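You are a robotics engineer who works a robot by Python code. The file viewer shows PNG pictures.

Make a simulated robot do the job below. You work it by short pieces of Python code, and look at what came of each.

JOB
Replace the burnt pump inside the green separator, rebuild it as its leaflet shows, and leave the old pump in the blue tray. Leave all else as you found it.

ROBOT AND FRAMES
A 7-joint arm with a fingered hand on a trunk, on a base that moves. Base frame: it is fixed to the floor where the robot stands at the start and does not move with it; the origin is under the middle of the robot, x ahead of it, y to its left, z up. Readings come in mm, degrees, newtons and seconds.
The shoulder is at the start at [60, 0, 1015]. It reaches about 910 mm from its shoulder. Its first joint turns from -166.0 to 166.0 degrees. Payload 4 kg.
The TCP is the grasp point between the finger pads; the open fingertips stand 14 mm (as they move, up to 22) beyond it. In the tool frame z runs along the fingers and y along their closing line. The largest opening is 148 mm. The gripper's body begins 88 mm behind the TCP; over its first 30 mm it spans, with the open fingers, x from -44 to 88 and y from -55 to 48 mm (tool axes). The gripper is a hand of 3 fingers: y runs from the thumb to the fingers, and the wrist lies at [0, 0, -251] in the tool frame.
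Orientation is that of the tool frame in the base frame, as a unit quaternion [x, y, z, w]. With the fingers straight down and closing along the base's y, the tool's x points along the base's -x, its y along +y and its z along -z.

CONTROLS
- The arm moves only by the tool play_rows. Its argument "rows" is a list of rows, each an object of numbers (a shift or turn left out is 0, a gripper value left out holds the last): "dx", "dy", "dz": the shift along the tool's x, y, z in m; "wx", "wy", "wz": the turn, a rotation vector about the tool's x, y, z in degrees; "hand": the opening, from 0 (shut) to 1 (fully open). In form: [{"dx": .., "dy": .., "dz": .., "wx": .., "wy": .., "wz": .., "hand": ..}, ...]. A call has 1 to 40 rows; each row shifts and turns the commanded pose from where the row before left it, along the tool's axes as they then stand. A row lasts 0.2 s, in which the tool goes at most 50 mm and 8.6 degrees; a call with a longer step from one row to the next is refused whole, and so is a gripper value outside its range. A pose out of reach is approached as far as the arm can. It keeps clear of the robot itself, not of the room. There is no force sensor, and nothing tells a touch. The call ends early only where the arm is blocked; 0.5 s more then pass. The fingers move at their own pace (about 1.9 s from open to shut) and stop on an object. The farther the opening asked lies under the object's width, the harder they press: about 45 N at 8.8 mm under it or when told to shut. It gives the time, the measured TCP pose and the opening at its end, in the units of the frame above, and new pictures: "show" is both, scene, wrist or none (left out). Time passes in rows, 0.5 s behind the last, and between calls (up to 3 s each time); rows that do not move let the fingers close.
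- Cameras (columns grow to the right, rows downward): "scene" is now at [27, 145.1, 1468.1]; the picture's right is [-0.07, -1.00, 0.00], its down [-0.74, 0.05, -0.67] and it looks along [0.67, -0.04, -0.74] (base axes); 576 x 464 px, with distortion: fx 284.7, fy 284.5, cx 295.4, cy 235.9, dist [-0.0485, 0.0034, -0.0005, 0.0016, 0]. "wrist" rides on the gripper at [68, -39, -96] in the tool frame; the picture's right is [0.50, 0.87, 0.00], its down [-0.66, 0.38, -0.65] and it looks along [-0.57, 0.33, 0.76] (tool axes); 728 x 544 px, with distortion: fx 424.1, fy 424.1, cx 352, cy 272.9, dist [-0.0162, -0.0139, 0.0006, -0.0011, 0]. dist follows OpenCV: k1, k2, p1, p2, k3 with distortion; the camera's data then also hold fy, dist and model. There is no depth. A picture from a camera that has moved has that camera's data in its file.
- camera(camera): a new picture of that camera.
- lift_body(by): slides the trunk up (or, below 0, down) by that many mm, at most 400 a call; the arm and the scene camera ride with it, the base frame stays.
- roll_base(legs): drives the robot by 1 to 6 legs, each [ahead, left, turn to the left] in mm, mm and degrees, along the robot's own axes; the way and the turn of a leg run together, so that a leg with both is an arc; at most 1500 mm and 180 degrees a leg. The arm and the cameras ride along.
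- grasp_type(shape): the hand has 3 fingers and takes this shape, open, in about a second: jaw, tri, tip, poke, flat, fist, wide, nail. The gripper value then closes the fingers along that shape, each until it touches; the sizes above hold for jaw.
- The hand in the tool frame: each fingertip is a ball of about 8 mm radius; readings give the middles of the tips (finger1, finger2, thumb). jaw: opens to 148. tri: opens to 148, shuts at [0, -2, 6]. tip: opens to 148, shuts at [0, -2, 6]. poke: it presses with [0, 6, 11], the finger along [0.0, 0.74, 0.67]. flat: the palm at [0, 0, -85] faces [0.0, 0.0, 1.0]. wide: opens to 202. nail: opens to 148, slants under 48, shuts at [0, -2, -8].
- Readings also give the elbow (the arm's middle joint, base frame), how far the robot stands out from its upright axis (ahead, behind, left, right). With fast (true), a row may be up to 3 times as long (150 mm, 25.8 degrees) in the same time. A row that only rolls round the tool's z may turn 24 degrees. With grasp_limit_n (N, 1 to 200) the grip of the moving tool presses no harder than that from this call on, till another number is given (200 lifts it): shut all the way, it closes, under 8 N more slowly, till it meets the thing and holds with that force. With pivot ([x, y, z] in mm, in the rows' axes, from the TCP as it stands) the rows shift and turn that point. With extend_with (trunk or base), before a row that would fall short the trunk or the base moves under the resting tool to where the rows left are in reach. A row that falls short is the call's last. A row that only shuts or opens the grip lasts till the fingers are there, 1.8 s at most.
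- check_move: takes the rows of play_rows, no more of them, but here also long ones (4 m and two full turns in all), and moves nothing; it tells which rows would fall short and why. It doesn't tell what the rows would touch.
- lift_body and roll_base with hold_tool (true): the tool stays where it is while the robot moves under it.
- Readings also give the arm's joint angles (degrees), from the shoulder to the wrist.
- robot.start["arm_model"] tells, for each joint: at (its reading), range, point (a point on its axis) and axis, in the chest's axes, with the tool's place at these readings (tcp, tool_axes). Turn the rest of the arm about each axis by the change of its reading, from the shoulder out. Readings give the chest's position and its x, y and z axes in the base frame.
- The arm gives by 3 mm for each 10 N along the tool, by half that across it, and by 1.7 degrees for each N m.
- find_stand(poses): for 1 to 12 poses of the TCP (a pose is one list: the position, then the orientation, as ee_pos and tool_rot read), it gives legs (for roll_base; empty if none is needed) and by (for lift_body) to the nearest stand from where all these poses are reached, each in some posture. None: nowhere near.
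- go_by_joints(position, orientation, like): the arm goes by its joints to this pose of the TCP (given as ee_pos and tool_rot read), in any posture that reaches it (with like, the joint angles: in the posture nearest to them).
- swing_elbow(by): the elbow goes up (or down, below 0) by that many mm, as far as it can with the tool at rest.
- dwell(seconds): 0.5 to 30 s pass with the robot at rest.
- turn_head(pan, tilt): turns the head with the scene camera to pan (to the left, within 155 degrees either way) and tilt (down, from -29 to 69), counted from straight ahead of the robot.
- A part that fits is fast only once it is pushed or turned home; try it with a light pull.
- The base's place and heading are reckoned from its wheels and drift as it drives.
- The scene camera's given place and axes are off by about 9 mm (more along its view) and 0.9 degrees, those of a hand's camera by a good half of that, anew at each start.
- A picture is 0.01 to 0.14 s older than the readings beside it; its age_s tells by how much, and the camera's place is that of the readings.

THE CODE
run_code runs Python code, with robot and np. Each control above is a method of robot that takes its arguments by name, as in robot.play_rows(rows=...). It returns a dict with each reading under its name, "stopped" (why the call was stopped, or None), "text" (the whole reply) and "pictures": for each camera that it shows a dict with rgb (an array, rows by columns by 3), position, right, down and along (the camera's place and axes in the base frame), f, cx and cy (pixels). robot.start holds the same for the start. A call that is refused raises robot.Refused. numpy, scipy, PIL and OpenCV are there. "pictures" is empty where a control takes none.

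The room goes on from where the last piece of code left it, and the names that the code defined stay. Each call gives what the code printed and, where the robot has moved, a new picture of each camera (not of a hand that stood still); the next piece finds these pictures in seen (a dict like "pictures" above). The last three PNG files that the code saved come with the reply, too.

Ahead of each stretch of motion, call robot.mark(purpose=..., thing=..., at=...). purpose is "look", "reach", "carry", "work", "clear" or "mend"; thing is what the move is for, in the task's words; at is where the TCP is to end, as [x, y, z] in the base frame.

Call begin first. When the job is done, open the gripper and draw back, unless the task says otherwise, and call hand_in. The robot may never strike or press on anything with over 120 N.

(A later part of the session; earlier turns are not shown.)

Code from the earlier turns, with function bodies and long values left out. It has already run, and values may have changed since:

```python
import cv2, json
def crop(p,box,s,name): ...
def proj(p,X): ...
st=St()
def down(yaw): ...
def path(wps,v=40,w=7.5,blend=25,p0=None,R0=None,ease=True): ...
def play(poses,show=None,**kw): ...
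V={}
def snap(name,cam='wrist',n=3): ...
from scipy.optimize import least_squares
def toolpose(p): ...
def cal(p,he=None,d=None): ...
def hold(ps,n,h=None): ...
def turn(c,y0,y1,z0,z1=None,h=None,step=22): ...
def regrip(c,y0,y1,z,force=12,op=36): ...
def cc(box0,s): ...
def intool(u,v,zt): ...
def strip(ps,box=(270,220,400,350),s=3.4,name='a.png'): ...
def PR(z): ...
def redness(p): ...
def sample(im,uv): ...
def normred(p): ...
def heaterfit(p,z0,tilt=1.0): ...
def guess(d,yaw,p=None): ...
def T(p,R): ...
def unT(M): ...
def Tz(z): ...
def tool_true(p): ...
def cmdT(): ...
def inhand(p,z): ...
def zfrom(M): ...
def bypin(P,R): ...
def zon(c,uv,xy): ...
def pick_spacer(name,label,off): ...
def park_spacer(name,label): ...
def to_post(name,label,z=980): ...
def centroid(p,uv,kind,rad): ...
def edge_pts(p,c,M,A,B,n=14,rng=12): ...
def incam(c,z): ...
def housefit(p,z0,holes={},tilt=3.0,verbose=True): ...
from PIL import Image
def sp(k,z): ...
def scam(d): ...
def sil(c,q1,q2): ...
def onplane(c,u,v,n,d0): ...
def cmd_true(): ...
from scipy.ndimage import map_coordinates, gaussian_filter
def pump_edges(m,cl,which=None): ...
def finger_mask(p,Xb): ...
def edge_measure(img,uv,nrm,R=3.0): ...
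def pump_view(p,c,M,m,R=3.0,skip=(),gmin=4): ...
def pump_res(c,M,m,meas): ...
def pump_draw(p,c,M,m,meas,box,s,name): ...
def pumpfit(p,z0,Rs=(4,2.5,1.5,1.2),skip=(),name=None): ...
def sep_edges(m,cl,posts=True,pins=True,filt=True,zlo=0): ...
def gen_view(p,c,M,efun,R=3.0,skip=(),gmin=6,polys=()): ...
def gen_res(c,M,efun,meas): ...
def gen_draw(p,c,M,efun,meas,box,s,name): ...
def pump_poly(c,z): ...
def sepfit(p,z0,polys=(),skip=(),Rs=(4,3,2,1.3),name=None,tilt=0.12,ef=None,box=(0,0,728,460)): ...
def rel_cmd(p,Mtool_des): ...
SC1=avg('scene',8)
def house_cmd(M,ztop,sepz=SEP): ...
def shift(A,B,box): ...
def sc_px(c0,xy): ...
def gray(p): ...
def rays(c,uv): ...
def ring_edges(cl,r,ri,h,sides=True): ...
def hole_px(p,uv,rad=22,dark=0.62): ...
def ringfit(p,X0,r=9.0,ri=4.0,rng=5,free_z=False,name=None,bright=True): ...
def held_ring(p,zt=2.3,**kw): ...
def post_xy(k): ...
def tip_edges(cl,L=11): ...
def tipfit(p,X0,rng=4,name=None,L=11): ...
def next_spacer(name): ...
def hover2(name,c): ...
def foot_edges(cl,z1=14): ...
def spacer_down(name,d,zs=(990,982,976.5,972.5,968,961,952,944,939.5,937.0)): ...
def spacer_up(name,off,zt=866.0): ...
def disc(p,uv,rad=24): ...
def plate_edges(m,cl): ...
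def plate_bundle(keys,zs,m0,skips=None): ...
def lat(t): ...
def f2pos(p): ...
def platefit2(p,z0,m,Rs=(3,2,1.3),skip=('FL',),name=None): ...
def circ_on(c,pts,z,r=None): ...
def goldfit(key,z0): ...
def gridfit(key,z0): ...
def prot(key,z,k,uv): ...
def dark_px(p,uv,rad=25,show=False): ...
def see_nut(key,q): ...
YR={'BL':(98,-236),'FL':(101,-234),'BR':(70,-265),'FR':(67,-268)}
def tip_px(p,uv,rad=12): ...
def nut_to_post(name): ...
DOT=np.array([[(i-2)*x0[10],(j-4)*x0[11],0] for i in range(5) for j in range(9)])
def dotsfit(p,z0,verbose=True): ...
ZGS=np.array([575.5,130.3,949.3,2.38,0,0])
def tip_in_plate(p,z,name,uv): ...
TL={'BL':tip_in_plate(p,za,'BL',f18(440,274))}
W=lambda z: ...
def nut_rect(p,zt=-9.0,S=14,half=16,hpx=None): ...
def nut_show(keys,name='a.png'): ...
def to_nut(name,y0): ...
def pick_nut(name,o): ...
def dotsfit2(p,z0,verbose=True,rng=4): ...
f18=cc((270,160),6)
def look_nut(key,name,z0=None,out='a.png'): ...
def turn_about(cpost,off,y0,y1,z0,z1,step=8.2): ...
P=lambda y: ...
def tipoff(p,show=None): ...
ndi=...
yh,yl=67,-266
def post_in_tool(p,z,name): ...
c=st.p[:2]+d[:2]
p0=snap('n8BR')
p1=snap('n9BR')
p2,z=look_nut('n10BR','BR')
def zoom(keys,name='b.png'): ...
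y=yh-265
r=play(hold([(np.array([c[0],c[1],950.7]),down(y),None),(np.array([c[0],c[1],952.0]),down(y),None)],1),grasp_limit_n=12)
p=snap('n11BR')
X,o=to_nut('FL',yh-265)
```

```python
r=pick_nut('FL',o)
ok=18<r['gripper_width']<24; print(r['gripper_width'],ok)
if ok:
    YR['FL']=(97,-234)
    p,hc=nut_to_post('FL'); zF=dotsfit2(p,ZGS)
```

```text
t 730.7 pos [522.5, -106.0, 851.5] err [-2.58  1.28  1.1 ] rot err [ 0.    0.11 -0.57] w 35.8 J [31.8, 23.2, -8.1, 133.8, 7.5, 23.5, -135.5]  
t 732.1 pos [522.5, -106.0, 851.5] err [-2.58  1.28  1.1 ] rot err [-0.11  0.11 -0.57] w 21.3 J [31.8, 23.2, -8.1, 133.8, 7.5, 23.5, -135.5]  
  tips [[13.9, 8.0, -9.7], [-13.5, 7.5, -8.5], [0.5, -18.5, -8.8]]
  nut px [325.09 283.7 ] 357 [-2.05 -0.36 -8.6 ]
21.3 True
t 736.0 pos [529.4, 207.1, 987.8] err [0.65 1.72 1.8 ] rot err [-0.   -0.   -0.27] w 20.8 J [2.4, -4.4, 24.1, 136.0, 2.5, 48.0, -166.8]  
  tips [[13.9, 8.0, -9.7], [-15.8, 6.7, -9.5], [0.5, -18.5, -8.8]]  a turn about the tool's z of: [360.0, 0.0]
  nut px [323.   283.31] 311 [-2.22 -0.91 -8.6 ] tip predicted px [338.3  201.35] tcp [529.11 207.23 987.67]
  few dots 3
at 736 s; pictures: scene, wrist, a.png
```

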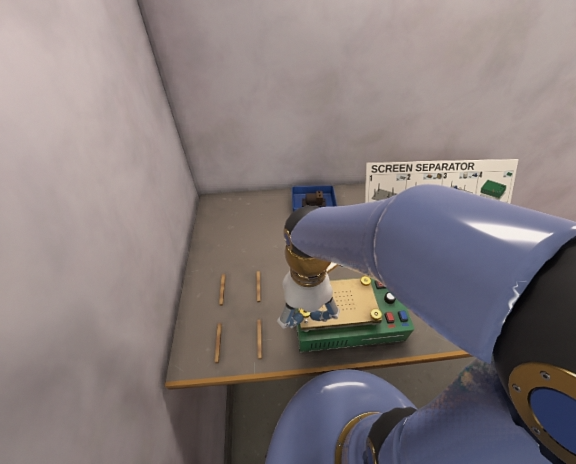

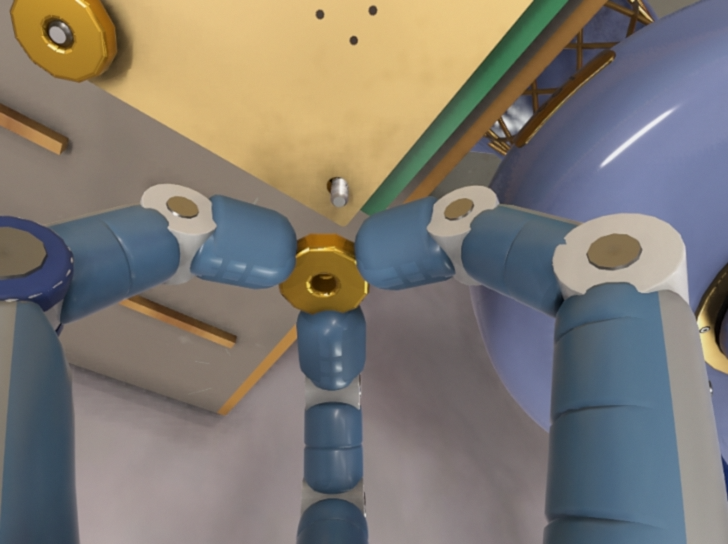

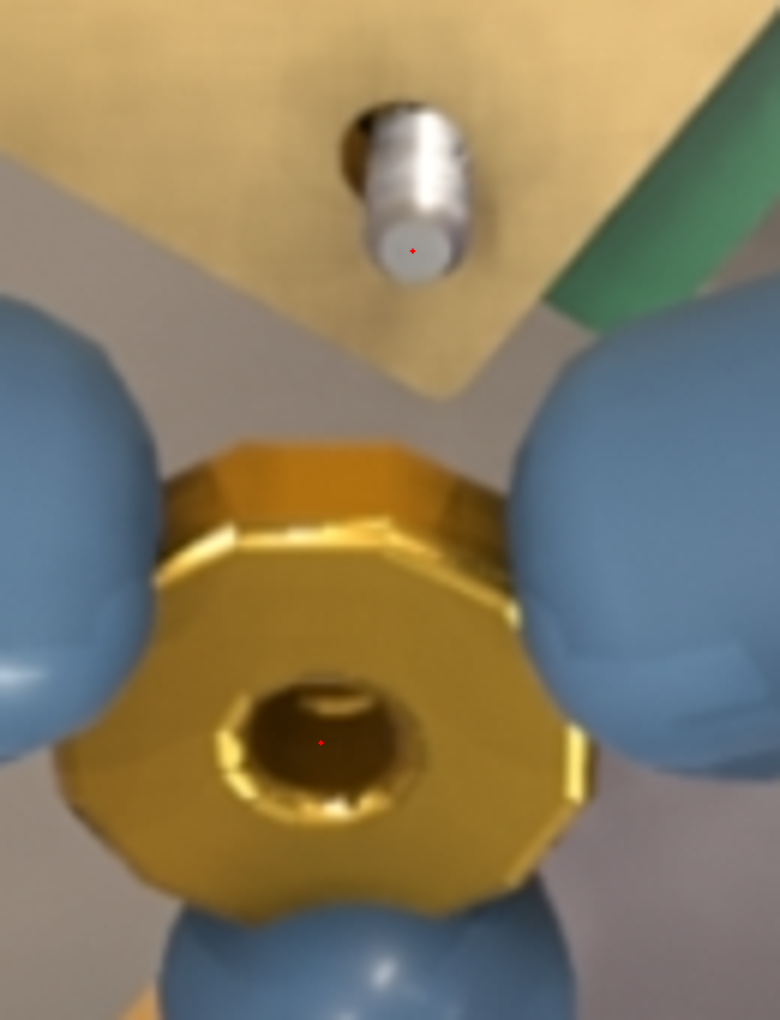

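```python
p=V['nhFL']; crop(p,(30,5,90,65),10,'b.png')
def dots_px(p,z,vmax=200):
    cp=cal(p); g=gaussian_filter(p['rgb'][...,0].astype(float),0.7); X=DOT@Tz(z)[:3,:3].T+z[:3]; uv=proj(cp,X); idx=[];U=[]
    for i in range(len(X)):
        if (X[i]-cp['position'])@cp['along']<0.5*np.linalg.norm(X[i]-cp['position']): continue
        u,v=uv[i]
        if not(20<u<700 and -3<v<vmax): continue
        ok=True
        for it in range(3):
            u0,v0=int(round(u)),int(round(v)); k=14 if it==0 else 9
            sub=g[max(0,v0-k):v0+k+1,u0-k:u0+k+1]; bg=np.percentile(sub,70); w=np.clip((bg-sub)/bg-0.2,0,None)
            if w.max()<0.15: ok=False;break
            yy,xx=np.mgrid[max(0,v0-k):v0+k+1,u0-k:u0+k+1]; u,v=(w*xx).sum()/w.sum(),(w*yy).sum()/w.sum()
        if ok and w[0].max()==0 and w[-1].max()==0: idx.append(i);U.append([u,v])
    return idx,np.array(U)
idx,U=dots_px(p,ZGS); print(idx,U,proj(cal(p),(DOT@Tz(ZGS)[:3,:3].T+ZGS[:3])[idx]))
```

```text
[7, 8, 17] [[372.44  10.03]
 [353.31  39.99]
 [319.55  14.02]] [[376.66  13.57]
 [357.41  43.34]
 [323.85  17.47]]
at 736 s; pictures: b.png
```

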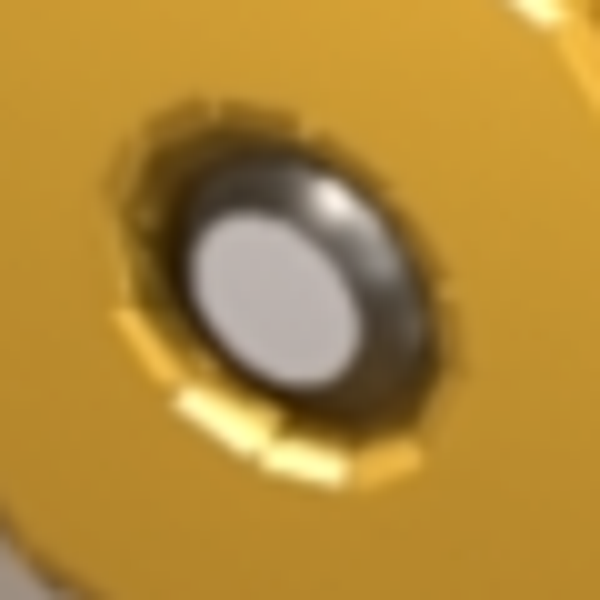

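```python
name='FL'; yh,yl=97,-234
uBL=np.array(cc((30,5),10)(277,298)); uFL=np.array(f18(415,251)); cp=cal(p)
def res(q):
    z=np.r_[q[:4],0,0]; T=Tz(z); X=DOT[idx]@T[:3,:3].T+z[:3]
    a=(T@np.r_[q[4:6],9.3,1])[:3]; b=(T@np.r_[q[6:8],9.3,1])[:3]
    return np.r_[((proj(cp,X)-U)/0.3).ravel(),(proj(cp,[a])[0]-uFL)/0.3,(proj(cp,[b])[0]-uBL)/1.0,(q[2]-949.1)/0.65,(q[3]-2.33)/0.15,(q[4:6]-[-44.7,76.6])/0.4,(q[6:8]-[42.95,76.75])/0.4]
s=least_squares(res,np.r_[ZGS[:4],-44.7,76.6,42.95,76.75]); print(s.x,s.fun.round(1))
TL['FL']=np.r_[s.x[4:6],9.3]; zF=np.r_[s.x[:4],0,0]
pin=post_in_tool(p,zF,'FL'); nut=intool(*f18(323,749),-10.8); print(pin,nut)
d=tool_true(p)[:3,:3]@np.r_[(pin-nut)[:2],0]; c=st.p[:2]+d[:2]; print(d,c)
robot.mark(purpose='carry',thing='nut',at=[c[0],c[1],951])
r=play(hold(path([([c[0],c[1],973],down(yh),None,6),([c[0],c[1],959.0],down(yh),None,5)],blend=3),1))
p=snap('n1FL',n=4); crop(p,(270,215,400,345),6,'a.png'); idx,U=dots_px(p,zF); print(idx,U,proj(cal(p),(DOT@Tz(zF)[:3,:3].T+zF[:3])[idx]),toolpose(p)[0])
```

```text
[576.92 130.31 949.4    2.36 -45.06  76.76  43.06  76.78] [ 0.3  0.   0.1  0.3 -0.3 -0.2 -0.1 -0.2  0.2 -0.   0.5  0.2 -0.9  0.4
  0.3  0.1]
[ 2.04  0.68 28.97] [ -0.71  -1.47 -10.8 ]
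[-1.81 -2.98 -0.01] [526.94 202.4 ]
t 737.6 pos [528.1, 203.7, 958.5] err [ 1.16  1.3  -0.5 ] rot err [-0.   -0.   -0.27] w 20.8 J [2.3, -0.7, 24.2, 138.9, 0.6, 41.6, -165.1]  
[7, 8, 17, 26] [[365.17  40.21]
 [342.1   75.74]
 [299.89  45.13]
 [254.02  12.14]] [[363.54  36.28]
 [340.39  72.16]
 [297.81  41.2 ]
 [251.5    7.8 ]] [527.13 204.87 958.51]
at 738 s; pictures: scene, wrist, a.png
```

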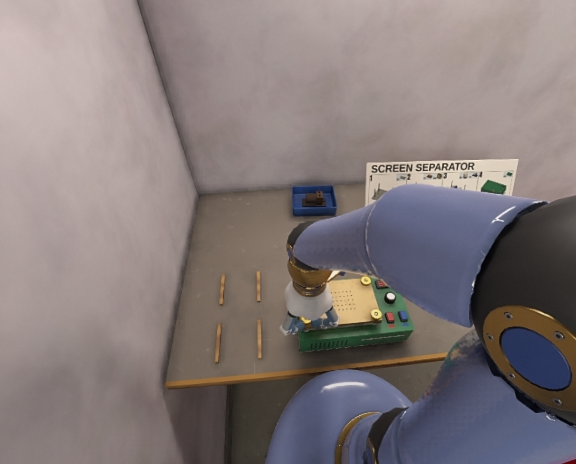

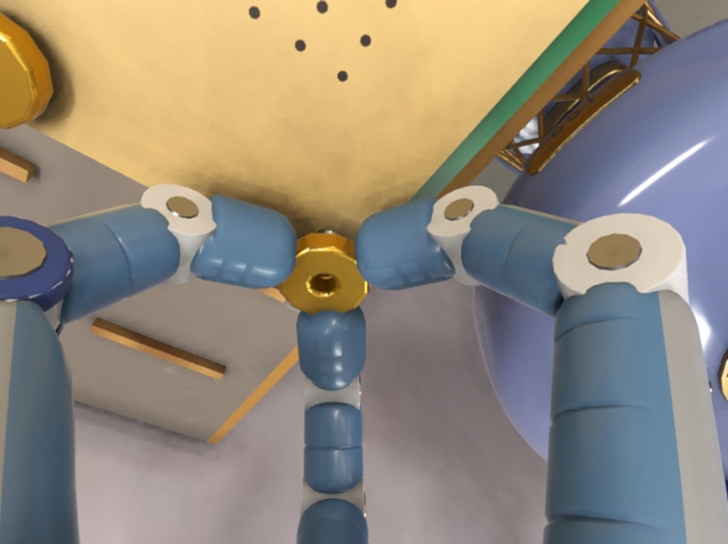

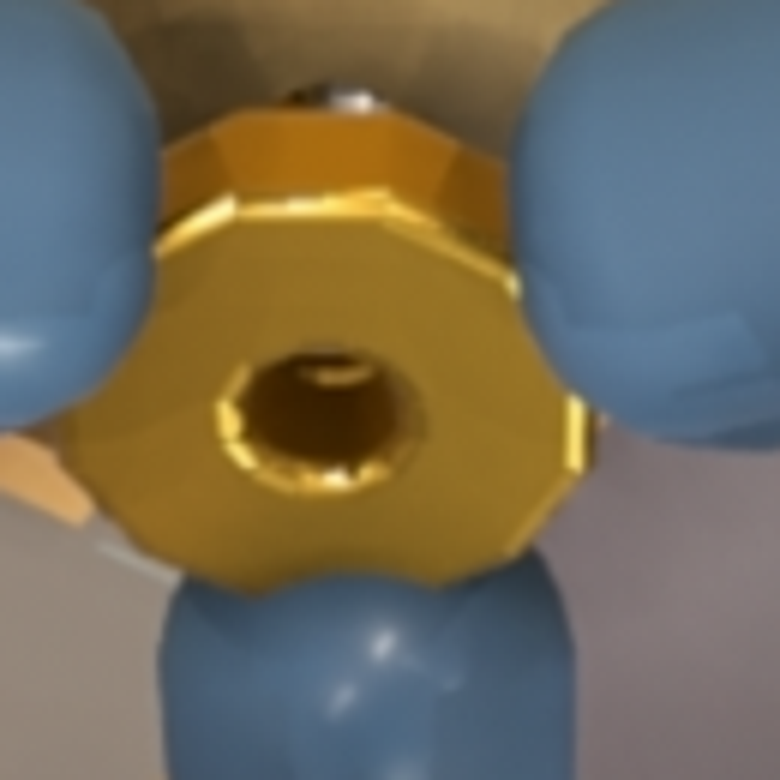

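```python
def fit_few(p,z0):
    idx,U=dots_px(p,z0); cp=cal(p)
    def res(q):
        z=np.r_[q,0,0]; X=DOT[idx]@Tz(z)[:3,:3].T+z[:3]
        return np.r_[((proj(cp,X)-U)/0.25).ravel(),(q[2]-949.2)/0.7,(q[3]-2.35)/0.12]
    s=least_squares(res,z0[:4]); print('  fit',s.x,len(idx),s.fun.round(1)); return np.r_[s.x,0,0]
z=fit_few(p,zF); pin=post_in_tool(p,z,'FL'); nut=intool(*cc((270,215),6)(323,419),-10.8); print(pin,nut,pin-nut)
Xb=(Tz(z)@np.r_[TL['FL'][:2],0,1])[:3]; u=proj(cal(p),[Xb])[0]; print('base px in crop',(u-[270,215]+0.5)*6-0.5)
```

```text
fit [576.12 130.75 949.19   2.37] 4 [-0.   0.2  0.  -0.1  0.  -0.  -0.  -0.1 -0.   0.1]
[-0.61 -0.89  0.02] [ -0.71  -1.47 -10.8 ] [ 0.1   0.58 10.82]
base px in crop [353.93 151.67]
at 738 s; pictures: none, as the robot has not moved
```

```python
d=tool_true(p)[:3,:3]@np.r_[0.0,0.4,0]; c=st.p[:2]+d[:2]
r=play(hold(path([([c[0],c[1],957.3],down(yh),None,1.5),([c[0],c[1],953.0],down(yh),None,1.8)],blend=0.5),1)); print(r['fingertips'])
p=snap('n2FL',n=4); crop(p,(270,215,400,345),6,'a.png'); z=fit_few(p,z); print(post_in_tool(p,z,'FL'),toolpose(p)[0])
```

```text
t 738.9 pos [527.0, 204.8, 952.8] err [ 0.46  2.45 -0.2 ] rot err [ 0.08  0.09 -0.27] w 20.8 J [2.2, 0.1, 24.3, 139.3, 0.1, 40.5, -164.6]  
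[[13.9, 8.0, -9.7], [-15.8, 6.7, -9.5], [0.5, -18.5, -8.8]]
  fit [576.62 132.07 948.38   2.36] 5 [ 0.1  0.2  0.2  0.  -0.1 -0.   0.1  0.  -0.3 -0.2 -1.2  0.1]
[-0.68 -0.99 -5.09] [527.54 206.13 952.59]
at 739 s; pictures: scene, wrist, a.png
```

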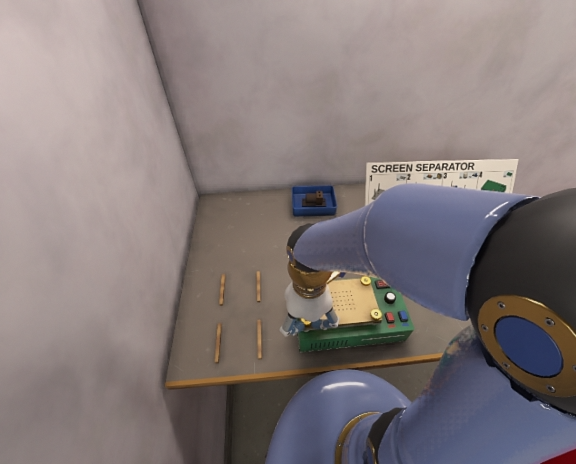

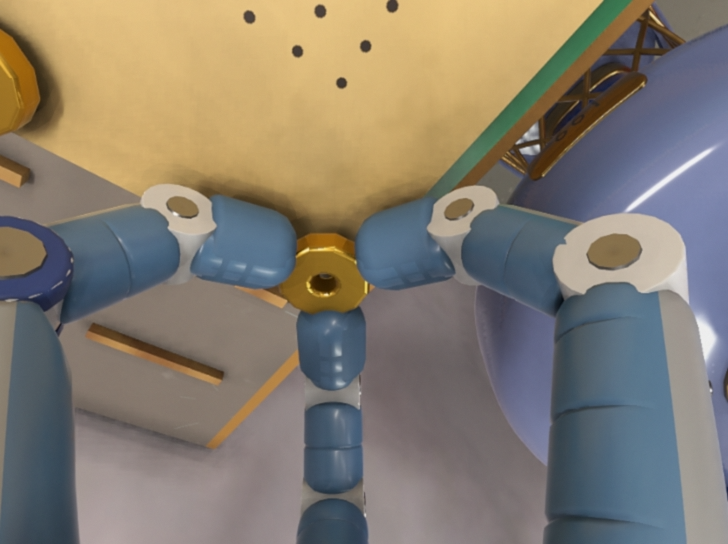

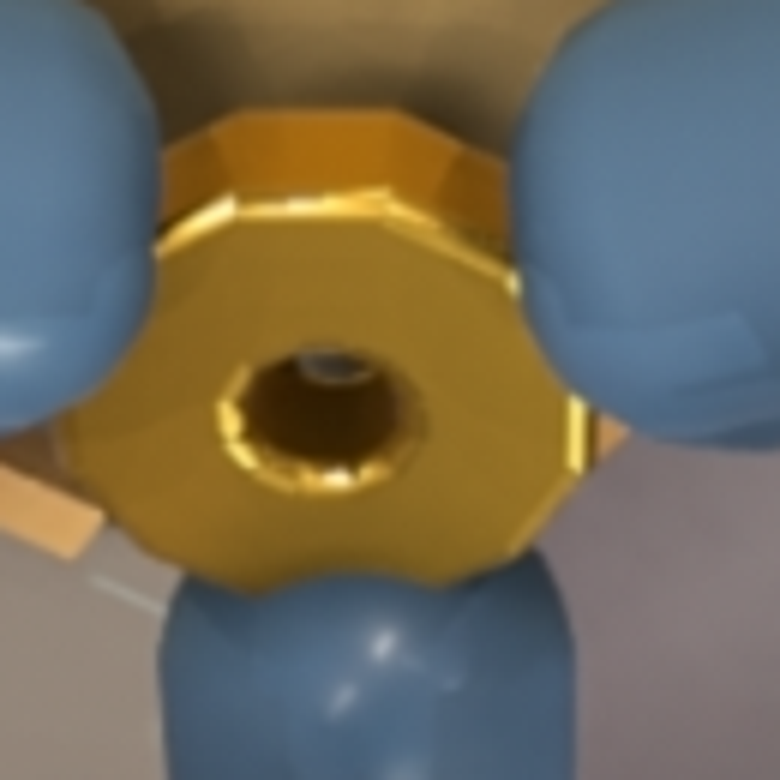

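```python
c0=c.copy(); c=c+(tool_true(p)[:3,:3]@np.r_[-0.5,-0.7,0])[:2]; print(c)
robot.mark(purpose='work',thing='nut (screw on)',at=[c[0],c[1],949.5])
ps=[(np.array([c0[0],c0[1],951.7]),down(yh),None),(np.array([*(0.5*(c0+c)),951.4]),down(yh-8),None)]+turn(c,yh-8,yl,951.3,950.6,step=21)
r=play(ps); print(r['fingertips']); p1,z=look_nut('n3FL','FL')
strip([V['n2FL'],p1],s=5)
```

```text
[527.18 202.93]
t 743.1 pos [526.4, 204.4, 950.1] err [-0.78  1.47 -0.5 ] rot err [-0.05  0.15 -0.62] w 20.7 J [-3.8, 0.8, 18.4, 139.1, -0.3, 40.3, 167.1]  
[[13.9, 8.0, -9.7], [-14.1, 7.2, -8.4], [0.1, -18.7, -9.1]]
  few dots 0
at 743 s; pictures: scene, wrist, a.png
```

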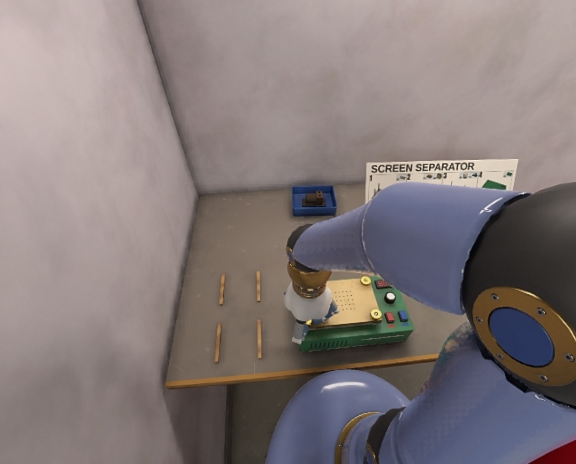

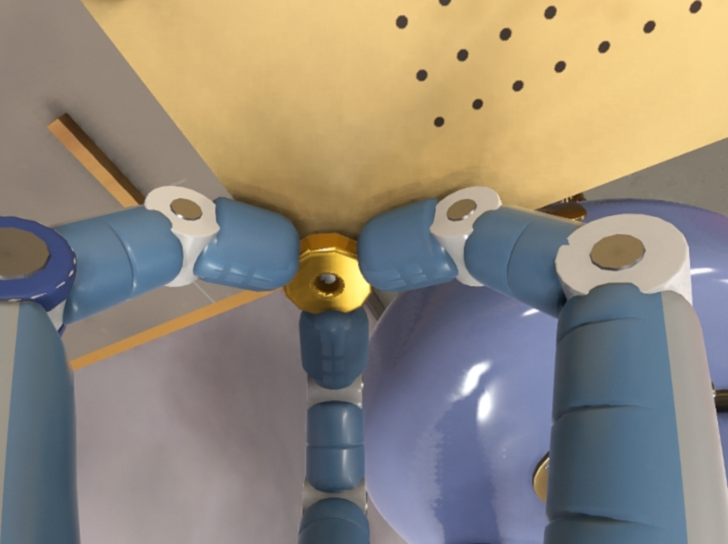

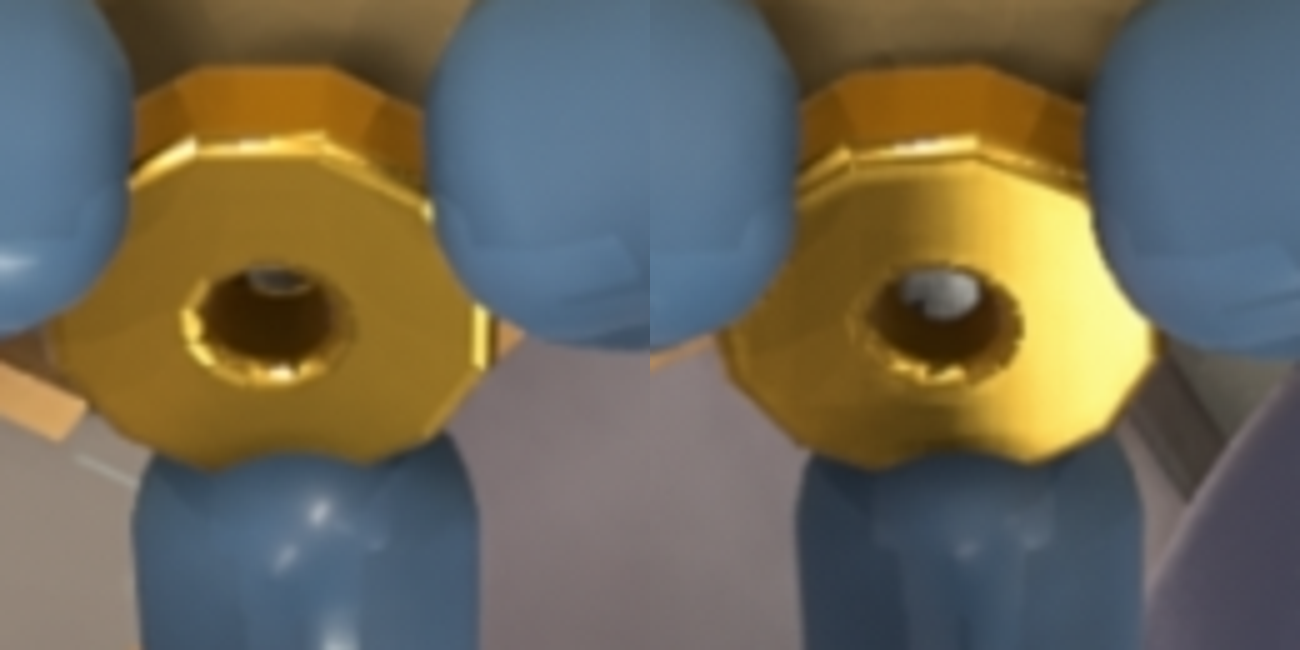

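```python
ps_=[]; y_=yl; yh,yl=97,-233
for i,(za,zb) in enumerate([(951.0,950.2),(950.4,949.7),(950.1,949.5)]):
    r=regrip(c,y_,yh,za); y_=yl; r=play(turn(c,yh,yl,za-0.2,zb,step=23)); print(r['fingertips']); ps_.append(snap('n%dFL'%(4+i)))
strip(ps_+[V['n7BR']],s=3)
```

```text
t 747.9 pos [528.1, 204.7, 951.5] err [0.92 1.77 0.5 ] rot err [-0.09  0.08 -0.19] w 35.2 J [-2.7, 0.8, 19.7, 139.0, -0.5, 40.4, -164.0]  
t 749.4 pos [528.2, 204.6, 951.0] err [1.02 1.67 0.  ] rot err [-0.17  0.15 -0.51] w 21.4 J [-2.7, 0.8, 19.7, 139.1, -0.5, 40.3, -163.7]  
  tips [[14.8, 7.8, -9.0], [-14.0, 7.6, -9.5], [0.3, -18.7, -9.0]]
t 753.0 pos [528.6, 203.9, 950.3] err [1.42 0.97 0.1 ] rot err [ 0.15  0.05 -0.49] w 21.4 J [-7.7, 0.9, 14.4, 139.2, -0.2, 40.0, 165.9]  
[[14.9, 9.1, -8.5], [-14.0, 7.6, -9.5], [-0.3, -17.5, -9.7]]
t 757.8 pos [528.6, 204.6, 950.5] err [1.42 1.67 0.1 ] rot err [-0.16 -0.01 -0.51] w 35.0 J [-5.4, 0.9, 17.2, 139.1, -0.7, 40.2, -163.4]  
t 759.6 pos [528.7, 204.6, 950.3] err [ 1.52  1.67 -0.1 ] rot err [-0.16 -0.01 -0.51] w 20.1 J [-5.4, 0.9, 17.1, 139.1, -0.7, 40.1, -163.3]  
  tips [[14.9, 8.0, -9.3], [-13.6, 7.8, -9.2], [-0.4, -18.0, -9.1]]
t 763.1 pos [527.2, 205.4, 949.6] err [ 0.02  2.47 -0.1 ] rot err [-0.05 -0.1  -0.75] w 19.7 J [-10.0, 0.9, 12.3, 139.3, -0.5, 39.8, 166.5]  
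[[14.4, 9.7, -8.6], [-14.0, 8.3, -9.7], [-0.4, -18.0, -9.1]]
t 767.9 pos [527.8, 204.7, 951.3] err [0.62 1.77 1.2 ] rot err [-0.   -0.   -0.35] w 35.4 J [-7.0, 0.7, 15.2, 139.2, -0.3, 40.1, -164.2]  
t 769.4 pos [528.9, 203.9, 949.9] err [ 1.72  0.97 -0.2 ] rot err [-0.09  0.08 -0.51] w 20.4 J [-7.0, 0.8, 15.2, 139.3, -0.3, 40.0, -163.9]  
  tips [[14.1, 7.9, -9.0], [-13.9, 9.3, -9.3], [0.1, -18.5, -8.6]]
t 773.0 pos [529.2, 203.7, 949.5] err [2.02 0.77 0.  ] rot err [-0.15 -0.05 -0.75] w 19.9 J [-11.0, 0.8, 11.2, 139.3, -0.4, 39.9, 166.4]  
[[13.5, 8.6, -8.7], [-13.9, 9.3, -9.3], [0.1, -18.5, -8.6]]
at 773 s; pictures: scene, wrist, a.png
```

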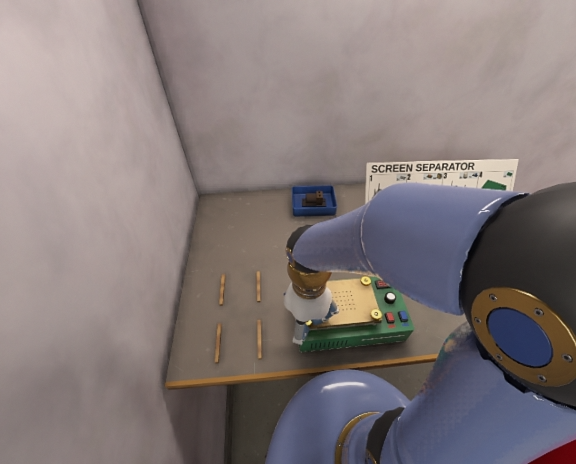

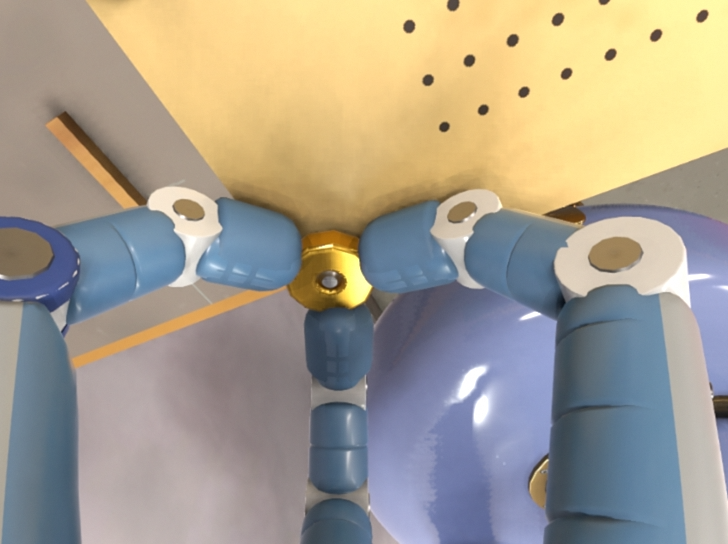

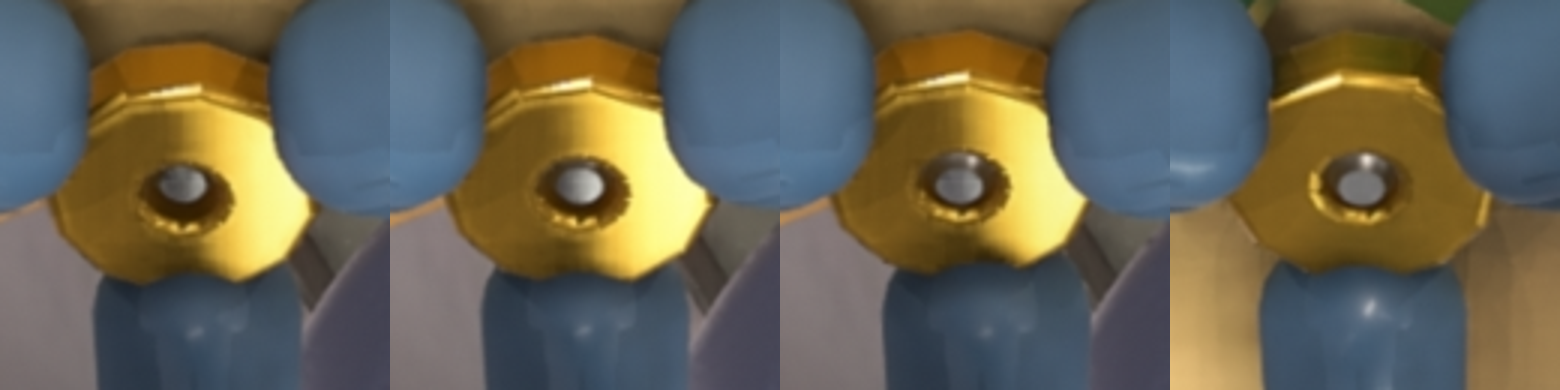

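```python
r=regrip(c,yl,yh,949.9); p0=snap('n7FL')
r=play(turn(c,yh,yh-230,949.8,949.3,step=22)); print(r['fingertips']); p1=snap('n8FL')
r=play(turn(c,yh-230,yh-270,949.3,949.3,step=12),grasp_limit_n=18); print(r['fingertips']); p2,z=look_nut('n9FL','FL')
strip([p0,p1,p2,V['n10BR']],s=3); zoom(['n7FL','n8FL','n9FL','b1'])
```

```text
t 777.8 pos [528.8, 204.2, 949.9] err [1.62 1.27 0.  ] rot err [-0.09  0.08 -0.51] w 36.2 J [-8.4, 0.8, 13.8, 139.1, -0.3, 40.3, -164.0]  
t 779.3 pos [528.7, 204.0, 949.7] err [ 1.52  1.07 -0.2 ] rot err [ 0.08  0.09 -0.76] w 20.7 J [-8.4, 0.7, 13.8, 139.2, -0.3, 40.2, -163.7]  
  tips [[15.7, 8.3, -9.5], [-15.7, 8.2, -9.7], [-0.7, -19.5, -9.0]]
t 782.3 pos [530.7, 204.1, 949.8] err [3.52 1.17 0.5 ] rot err [-0.16 -0.2  -0.69] w 20.2 J [-11.0, 0.8, 11.1, 139.1, -0.5, 40.1, 66.4]  
[[16.0, 8.2, -9.0], [-12.9, 10.5, -9.2], [-0.3, -17.2, -8.7]]
t 783.5 pos [528.1, 203.8, 950.2] err [0.92 0.87 0.9 ] rot err [ 0.01 -0.11 -0.35] w 20.3 J [-11.5, 0.7, 10.7, 139.3, -0.4, 40.0, 105.9]  
[[16.0, 8.2, -9.0], [-12.2, 12.3, -9.0], [-0.3, -17.2, -8.7]]
  dots [576.73 130.76 948.27   2.32  -0.01   0.02] 9 rms 0.26
  post in tool [ 0.49 -0.35 -7.73] post - tcp [0.44 0.41] tcp over plate 1.57
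at 784 s; pictures: scene, wrist, a.png, b.png
```

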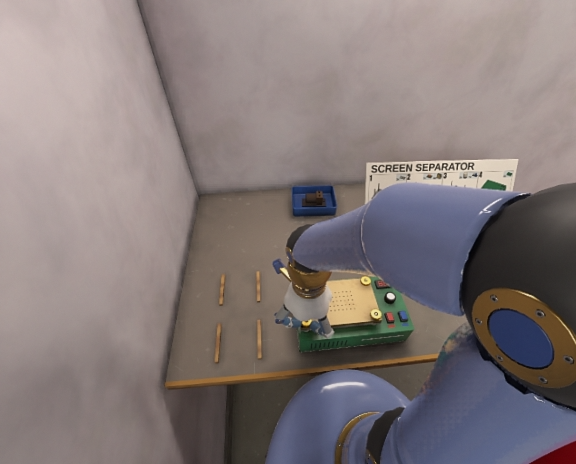

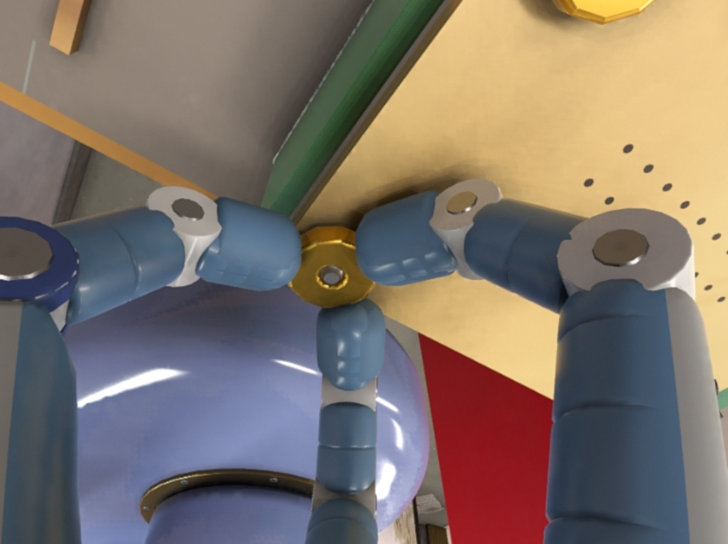

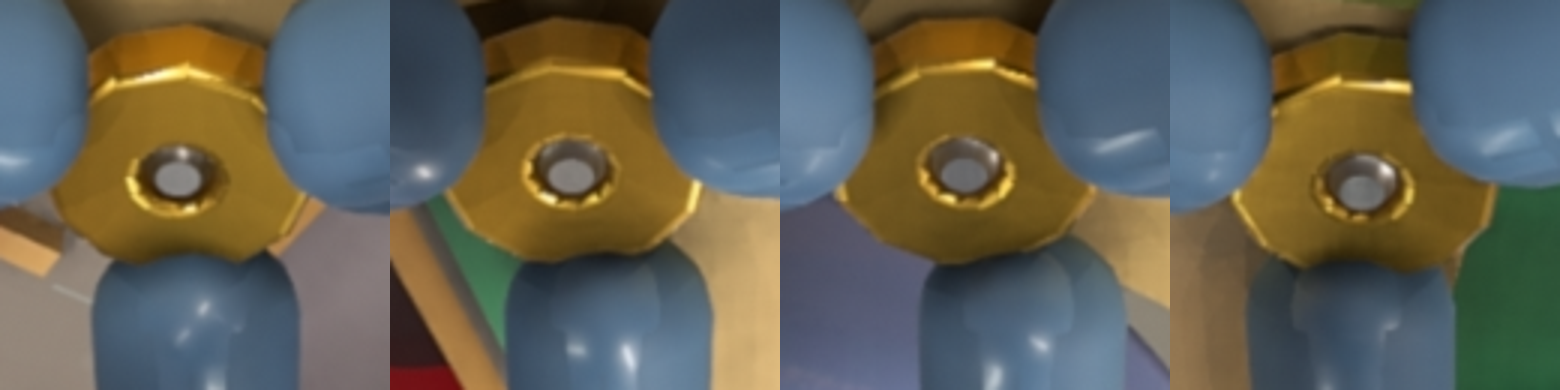

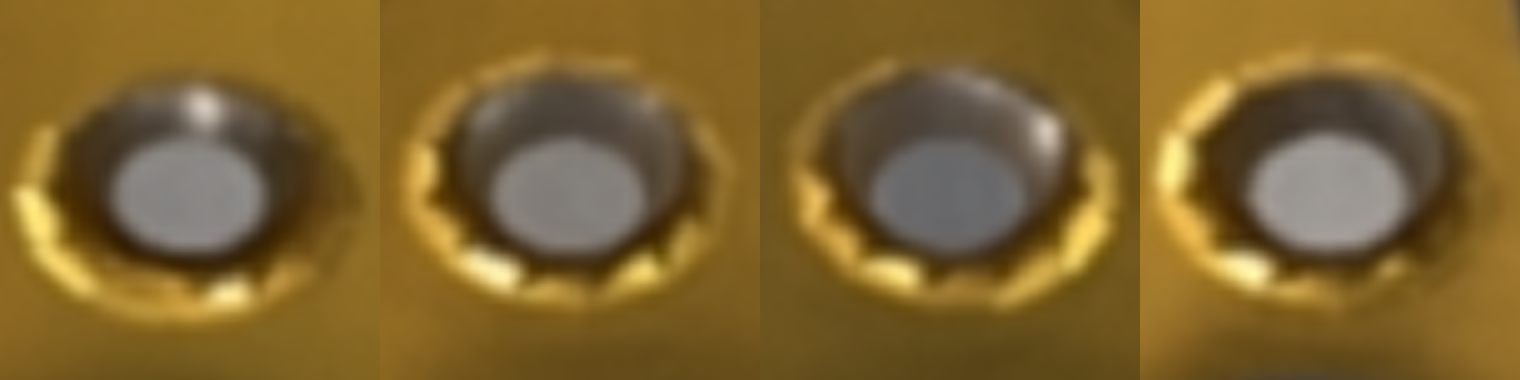

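```python
robot.mark(purpose='work',thing='nut (light pull to check)',at=[c[0],c[1],952])
y=yh-270
r=play(hold([(np.array([c[0],c[1],950.7]),down(y),None),(np.array([c[0],c[1],952.0]),down(y),None)],1),grasp_limit_n=12); print(r['fingertips'])
p=snap('n10FL'); z=dotsfit2(p,ZGS)
strip([V['n9FL'],p],s=5); zoom(['n9FL','n10FL','b1'])
```

```text
t 784.4 pos [529.9, 205.0, 951.6] err [ 2.72  2.07 -0.4 ] rot err [-0.22 -0.13 -0.46] w 19.6 J [-11.5, 0.5, 10.6, 139.1, -0.4, 40.5, 106.0]  
[[13.9, 11.6, -9.4], [-16.5, 6.2, -9.4], [0.4, -19.0, -7.8]]
  dots [576.84 129.54 948.97   2.45  -0.1    0.03] 12 rms 0.25
at 784 s; pictures: scene, wrist, a.png, b.png
```

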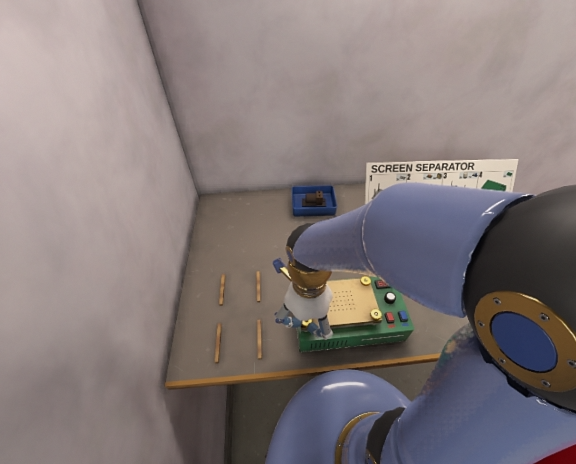

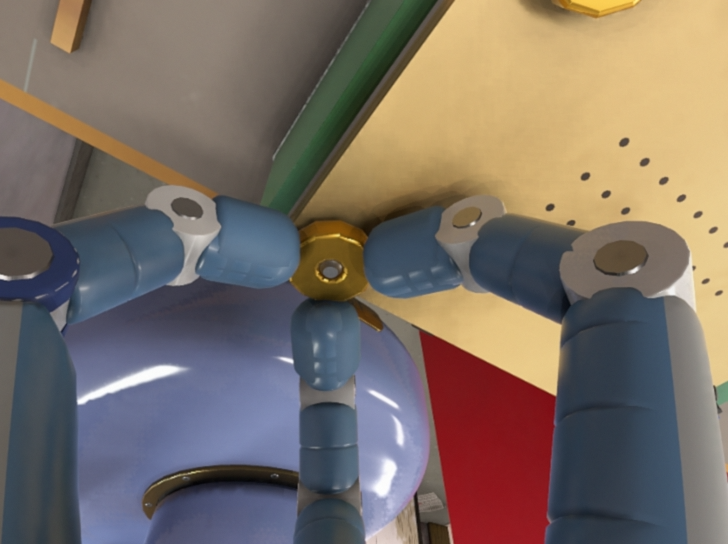

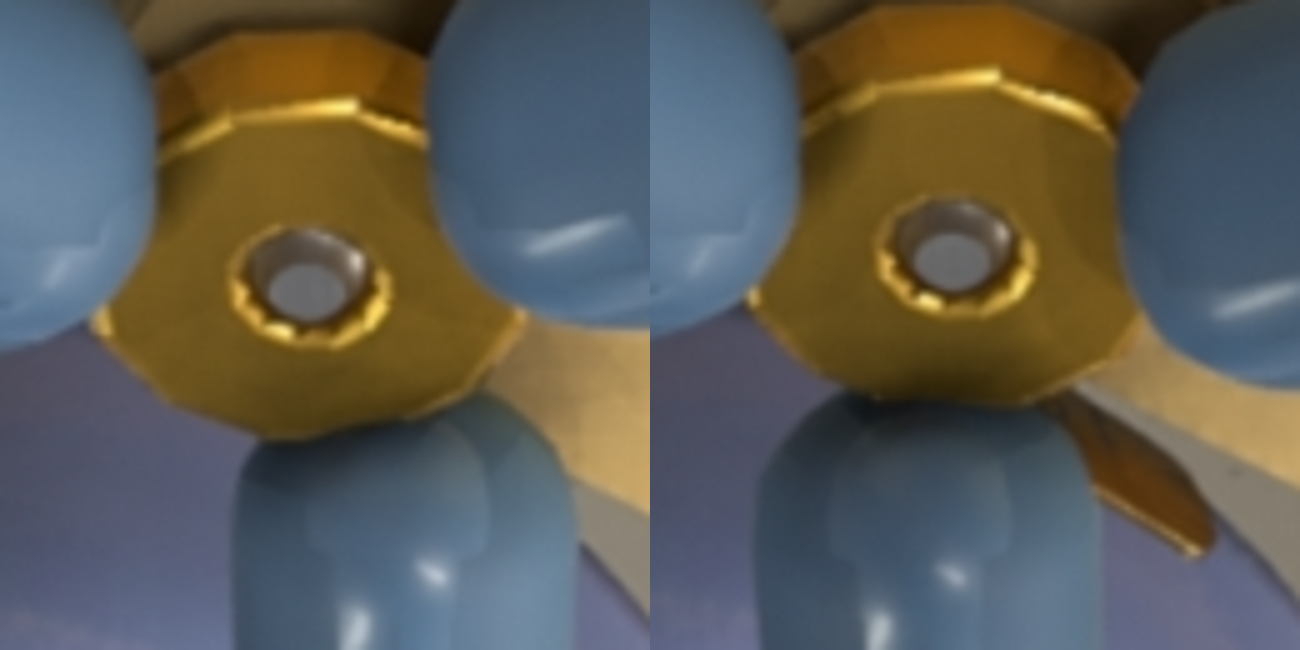

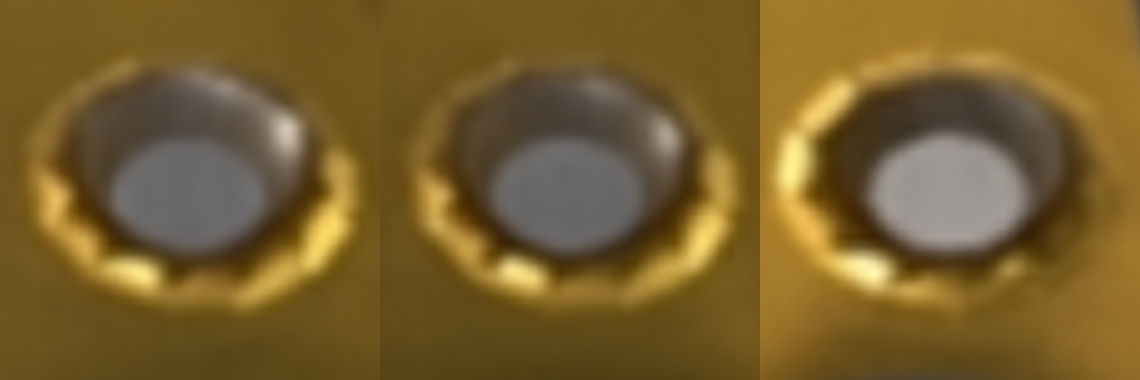

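```python
g=st.p.copy(); T_=[600,290,1100]
robot.mark(purpose='clear',thing='separator',at=T_)
r=play(hold([],1,40/148)+hold([],1),grasp_limit_n=12); print(r['fingertips'])
wps=[(g+[0,0,25],down(y),None,14),(g+[10,12,75],down(y+6),1.0,30),(T_,down(y+25),1.0,32)]
r=play(hold(path(wps,w=8,blend=25),2)); print(r['fingertips'],r['gripper_width'])
pf=snap('final',n=4); ps=snap('finalS',cam='scene',n=5)
crop(ps,(190,150,530,380),4,'a.png')
s0=robot.start['pictures']['scene']; Image.fromarray(s0['rgb']).resize((1152,928),Image.BICUBIC).save('b.png')
```

```text
t 786.0 pos [528.9, 204.4, 951.8] err [ 1.72  1.47 -0.2 ] rot err [-0.11 -0.12 -0.35] w 39.3 J [-11.5, 0.4, 10.7, 139.1, -0.3, 40.5, 106.0]  
[[23.8, 14.0, -8.3], [-23.6, 13.2, -8.4], [-0.2, -27.8, -8.1]]
t 788.9 pos [601.7, 293.1, 1099.7] err [ 1.7  3.1 -0.3] rot err [ 0.    0.   -0.79] w 146.9 J [-16.2, 4.9, 14.8, 104.5, -1.3, 70.8, 90.2]  
[[70.2, 40.7, 5.9], [-71.0, 41.2, 5.3], [-0.1, -82.1, 6.4]] 146.9
at 789 s; pictures: scene, wrist, a.png, b.png
```

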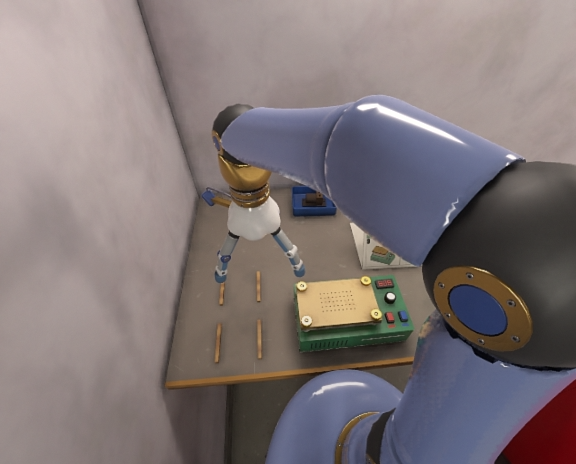

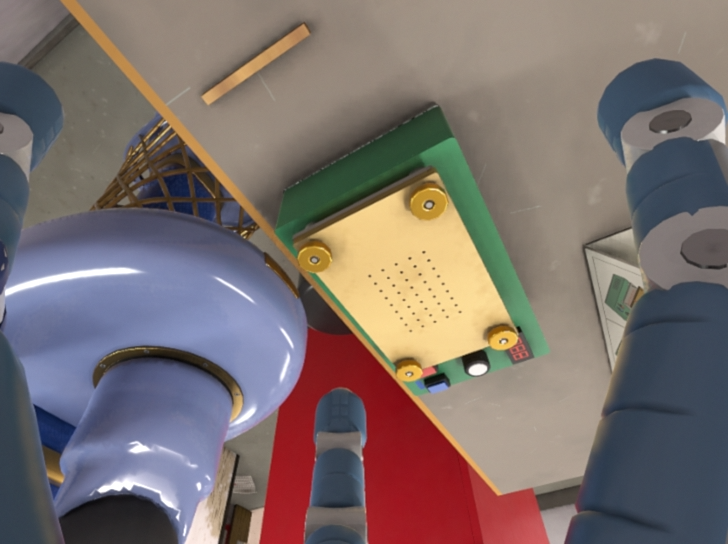

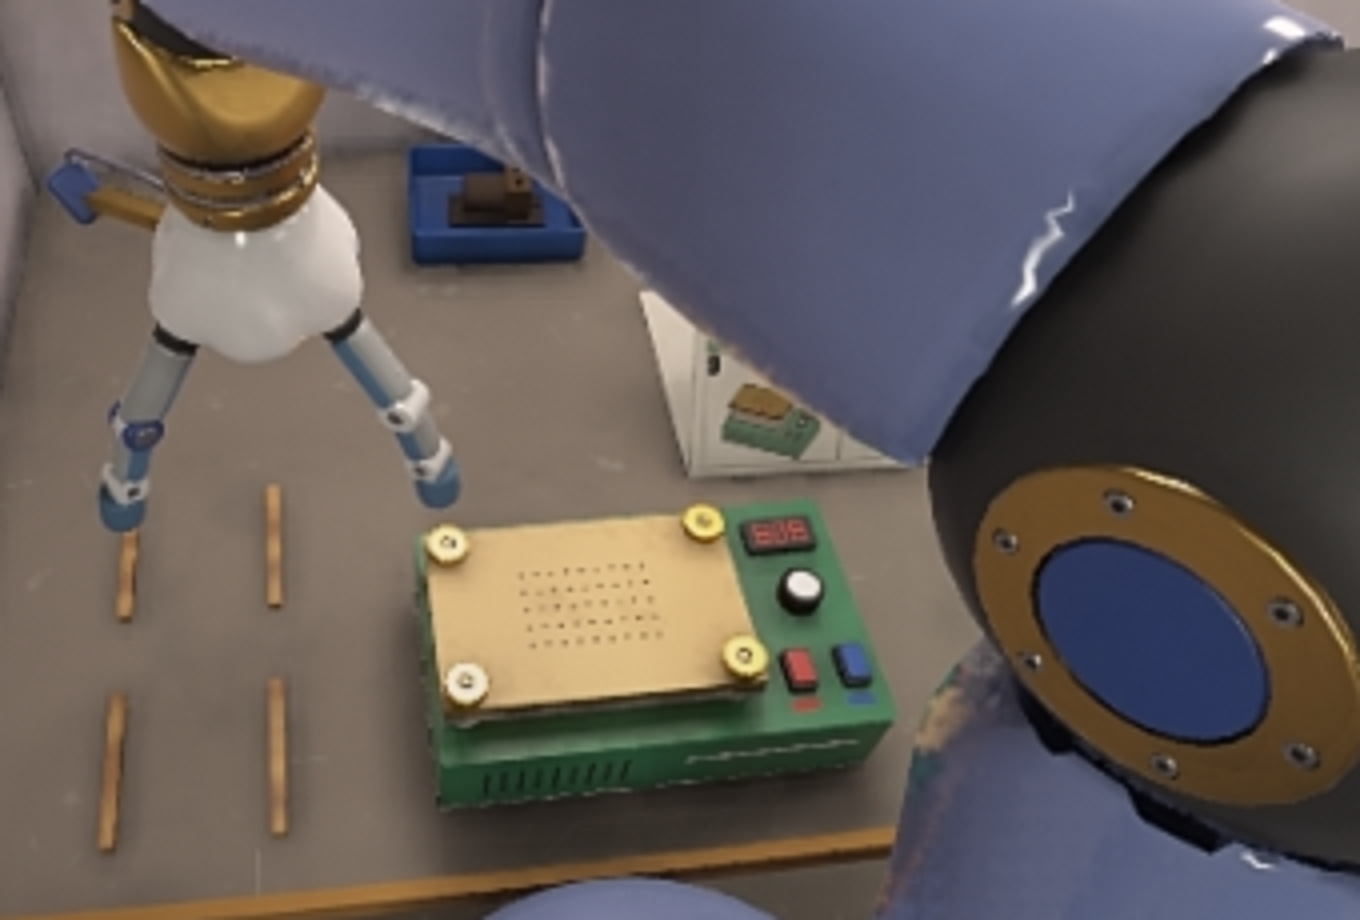

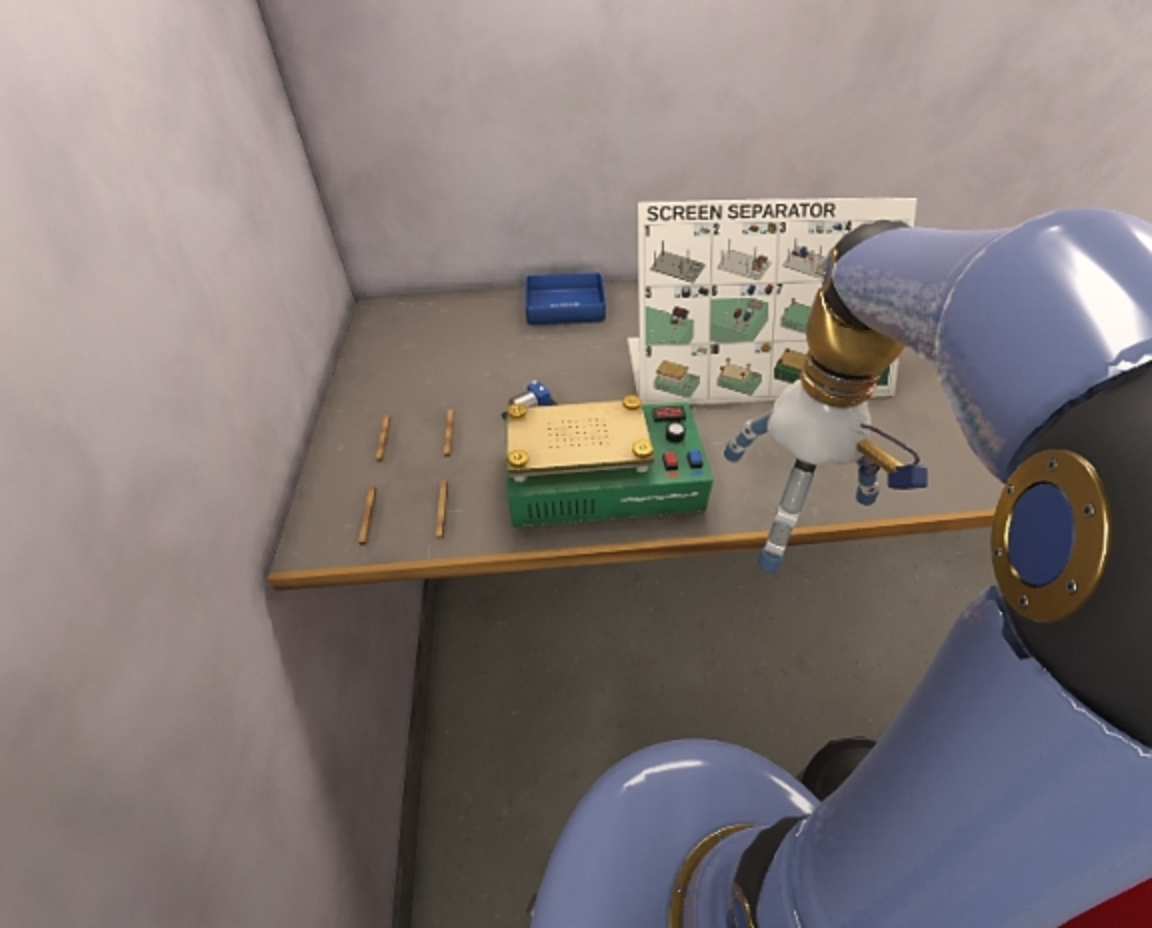

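```python
crop(pf,(270,100,570,410),4,'a.png')
ims=[np.array(Image.fromarray(V[k]['rgb']).resize((485,362))) for k in ['h1','h2','h3','h4','h5','h6','h7','pkBR','pkFR']]
Image.fromarray(np.vstack([np.hstack(ims[i:i+3]) for i in (0,3,6)])).save('b.png')
crop(SC1,(350,150,530,275),8,'c.png') if isinstance(SC1,(dict,np.ndarray)) else None
z=dotsfit2(pf,ZGS)
```

```text
dots [577.67 127.28 949.58   2.37  -0.02   0.01] 12 rms 0.37
at 789 s; pictures: a.png, b.png, c.png
```

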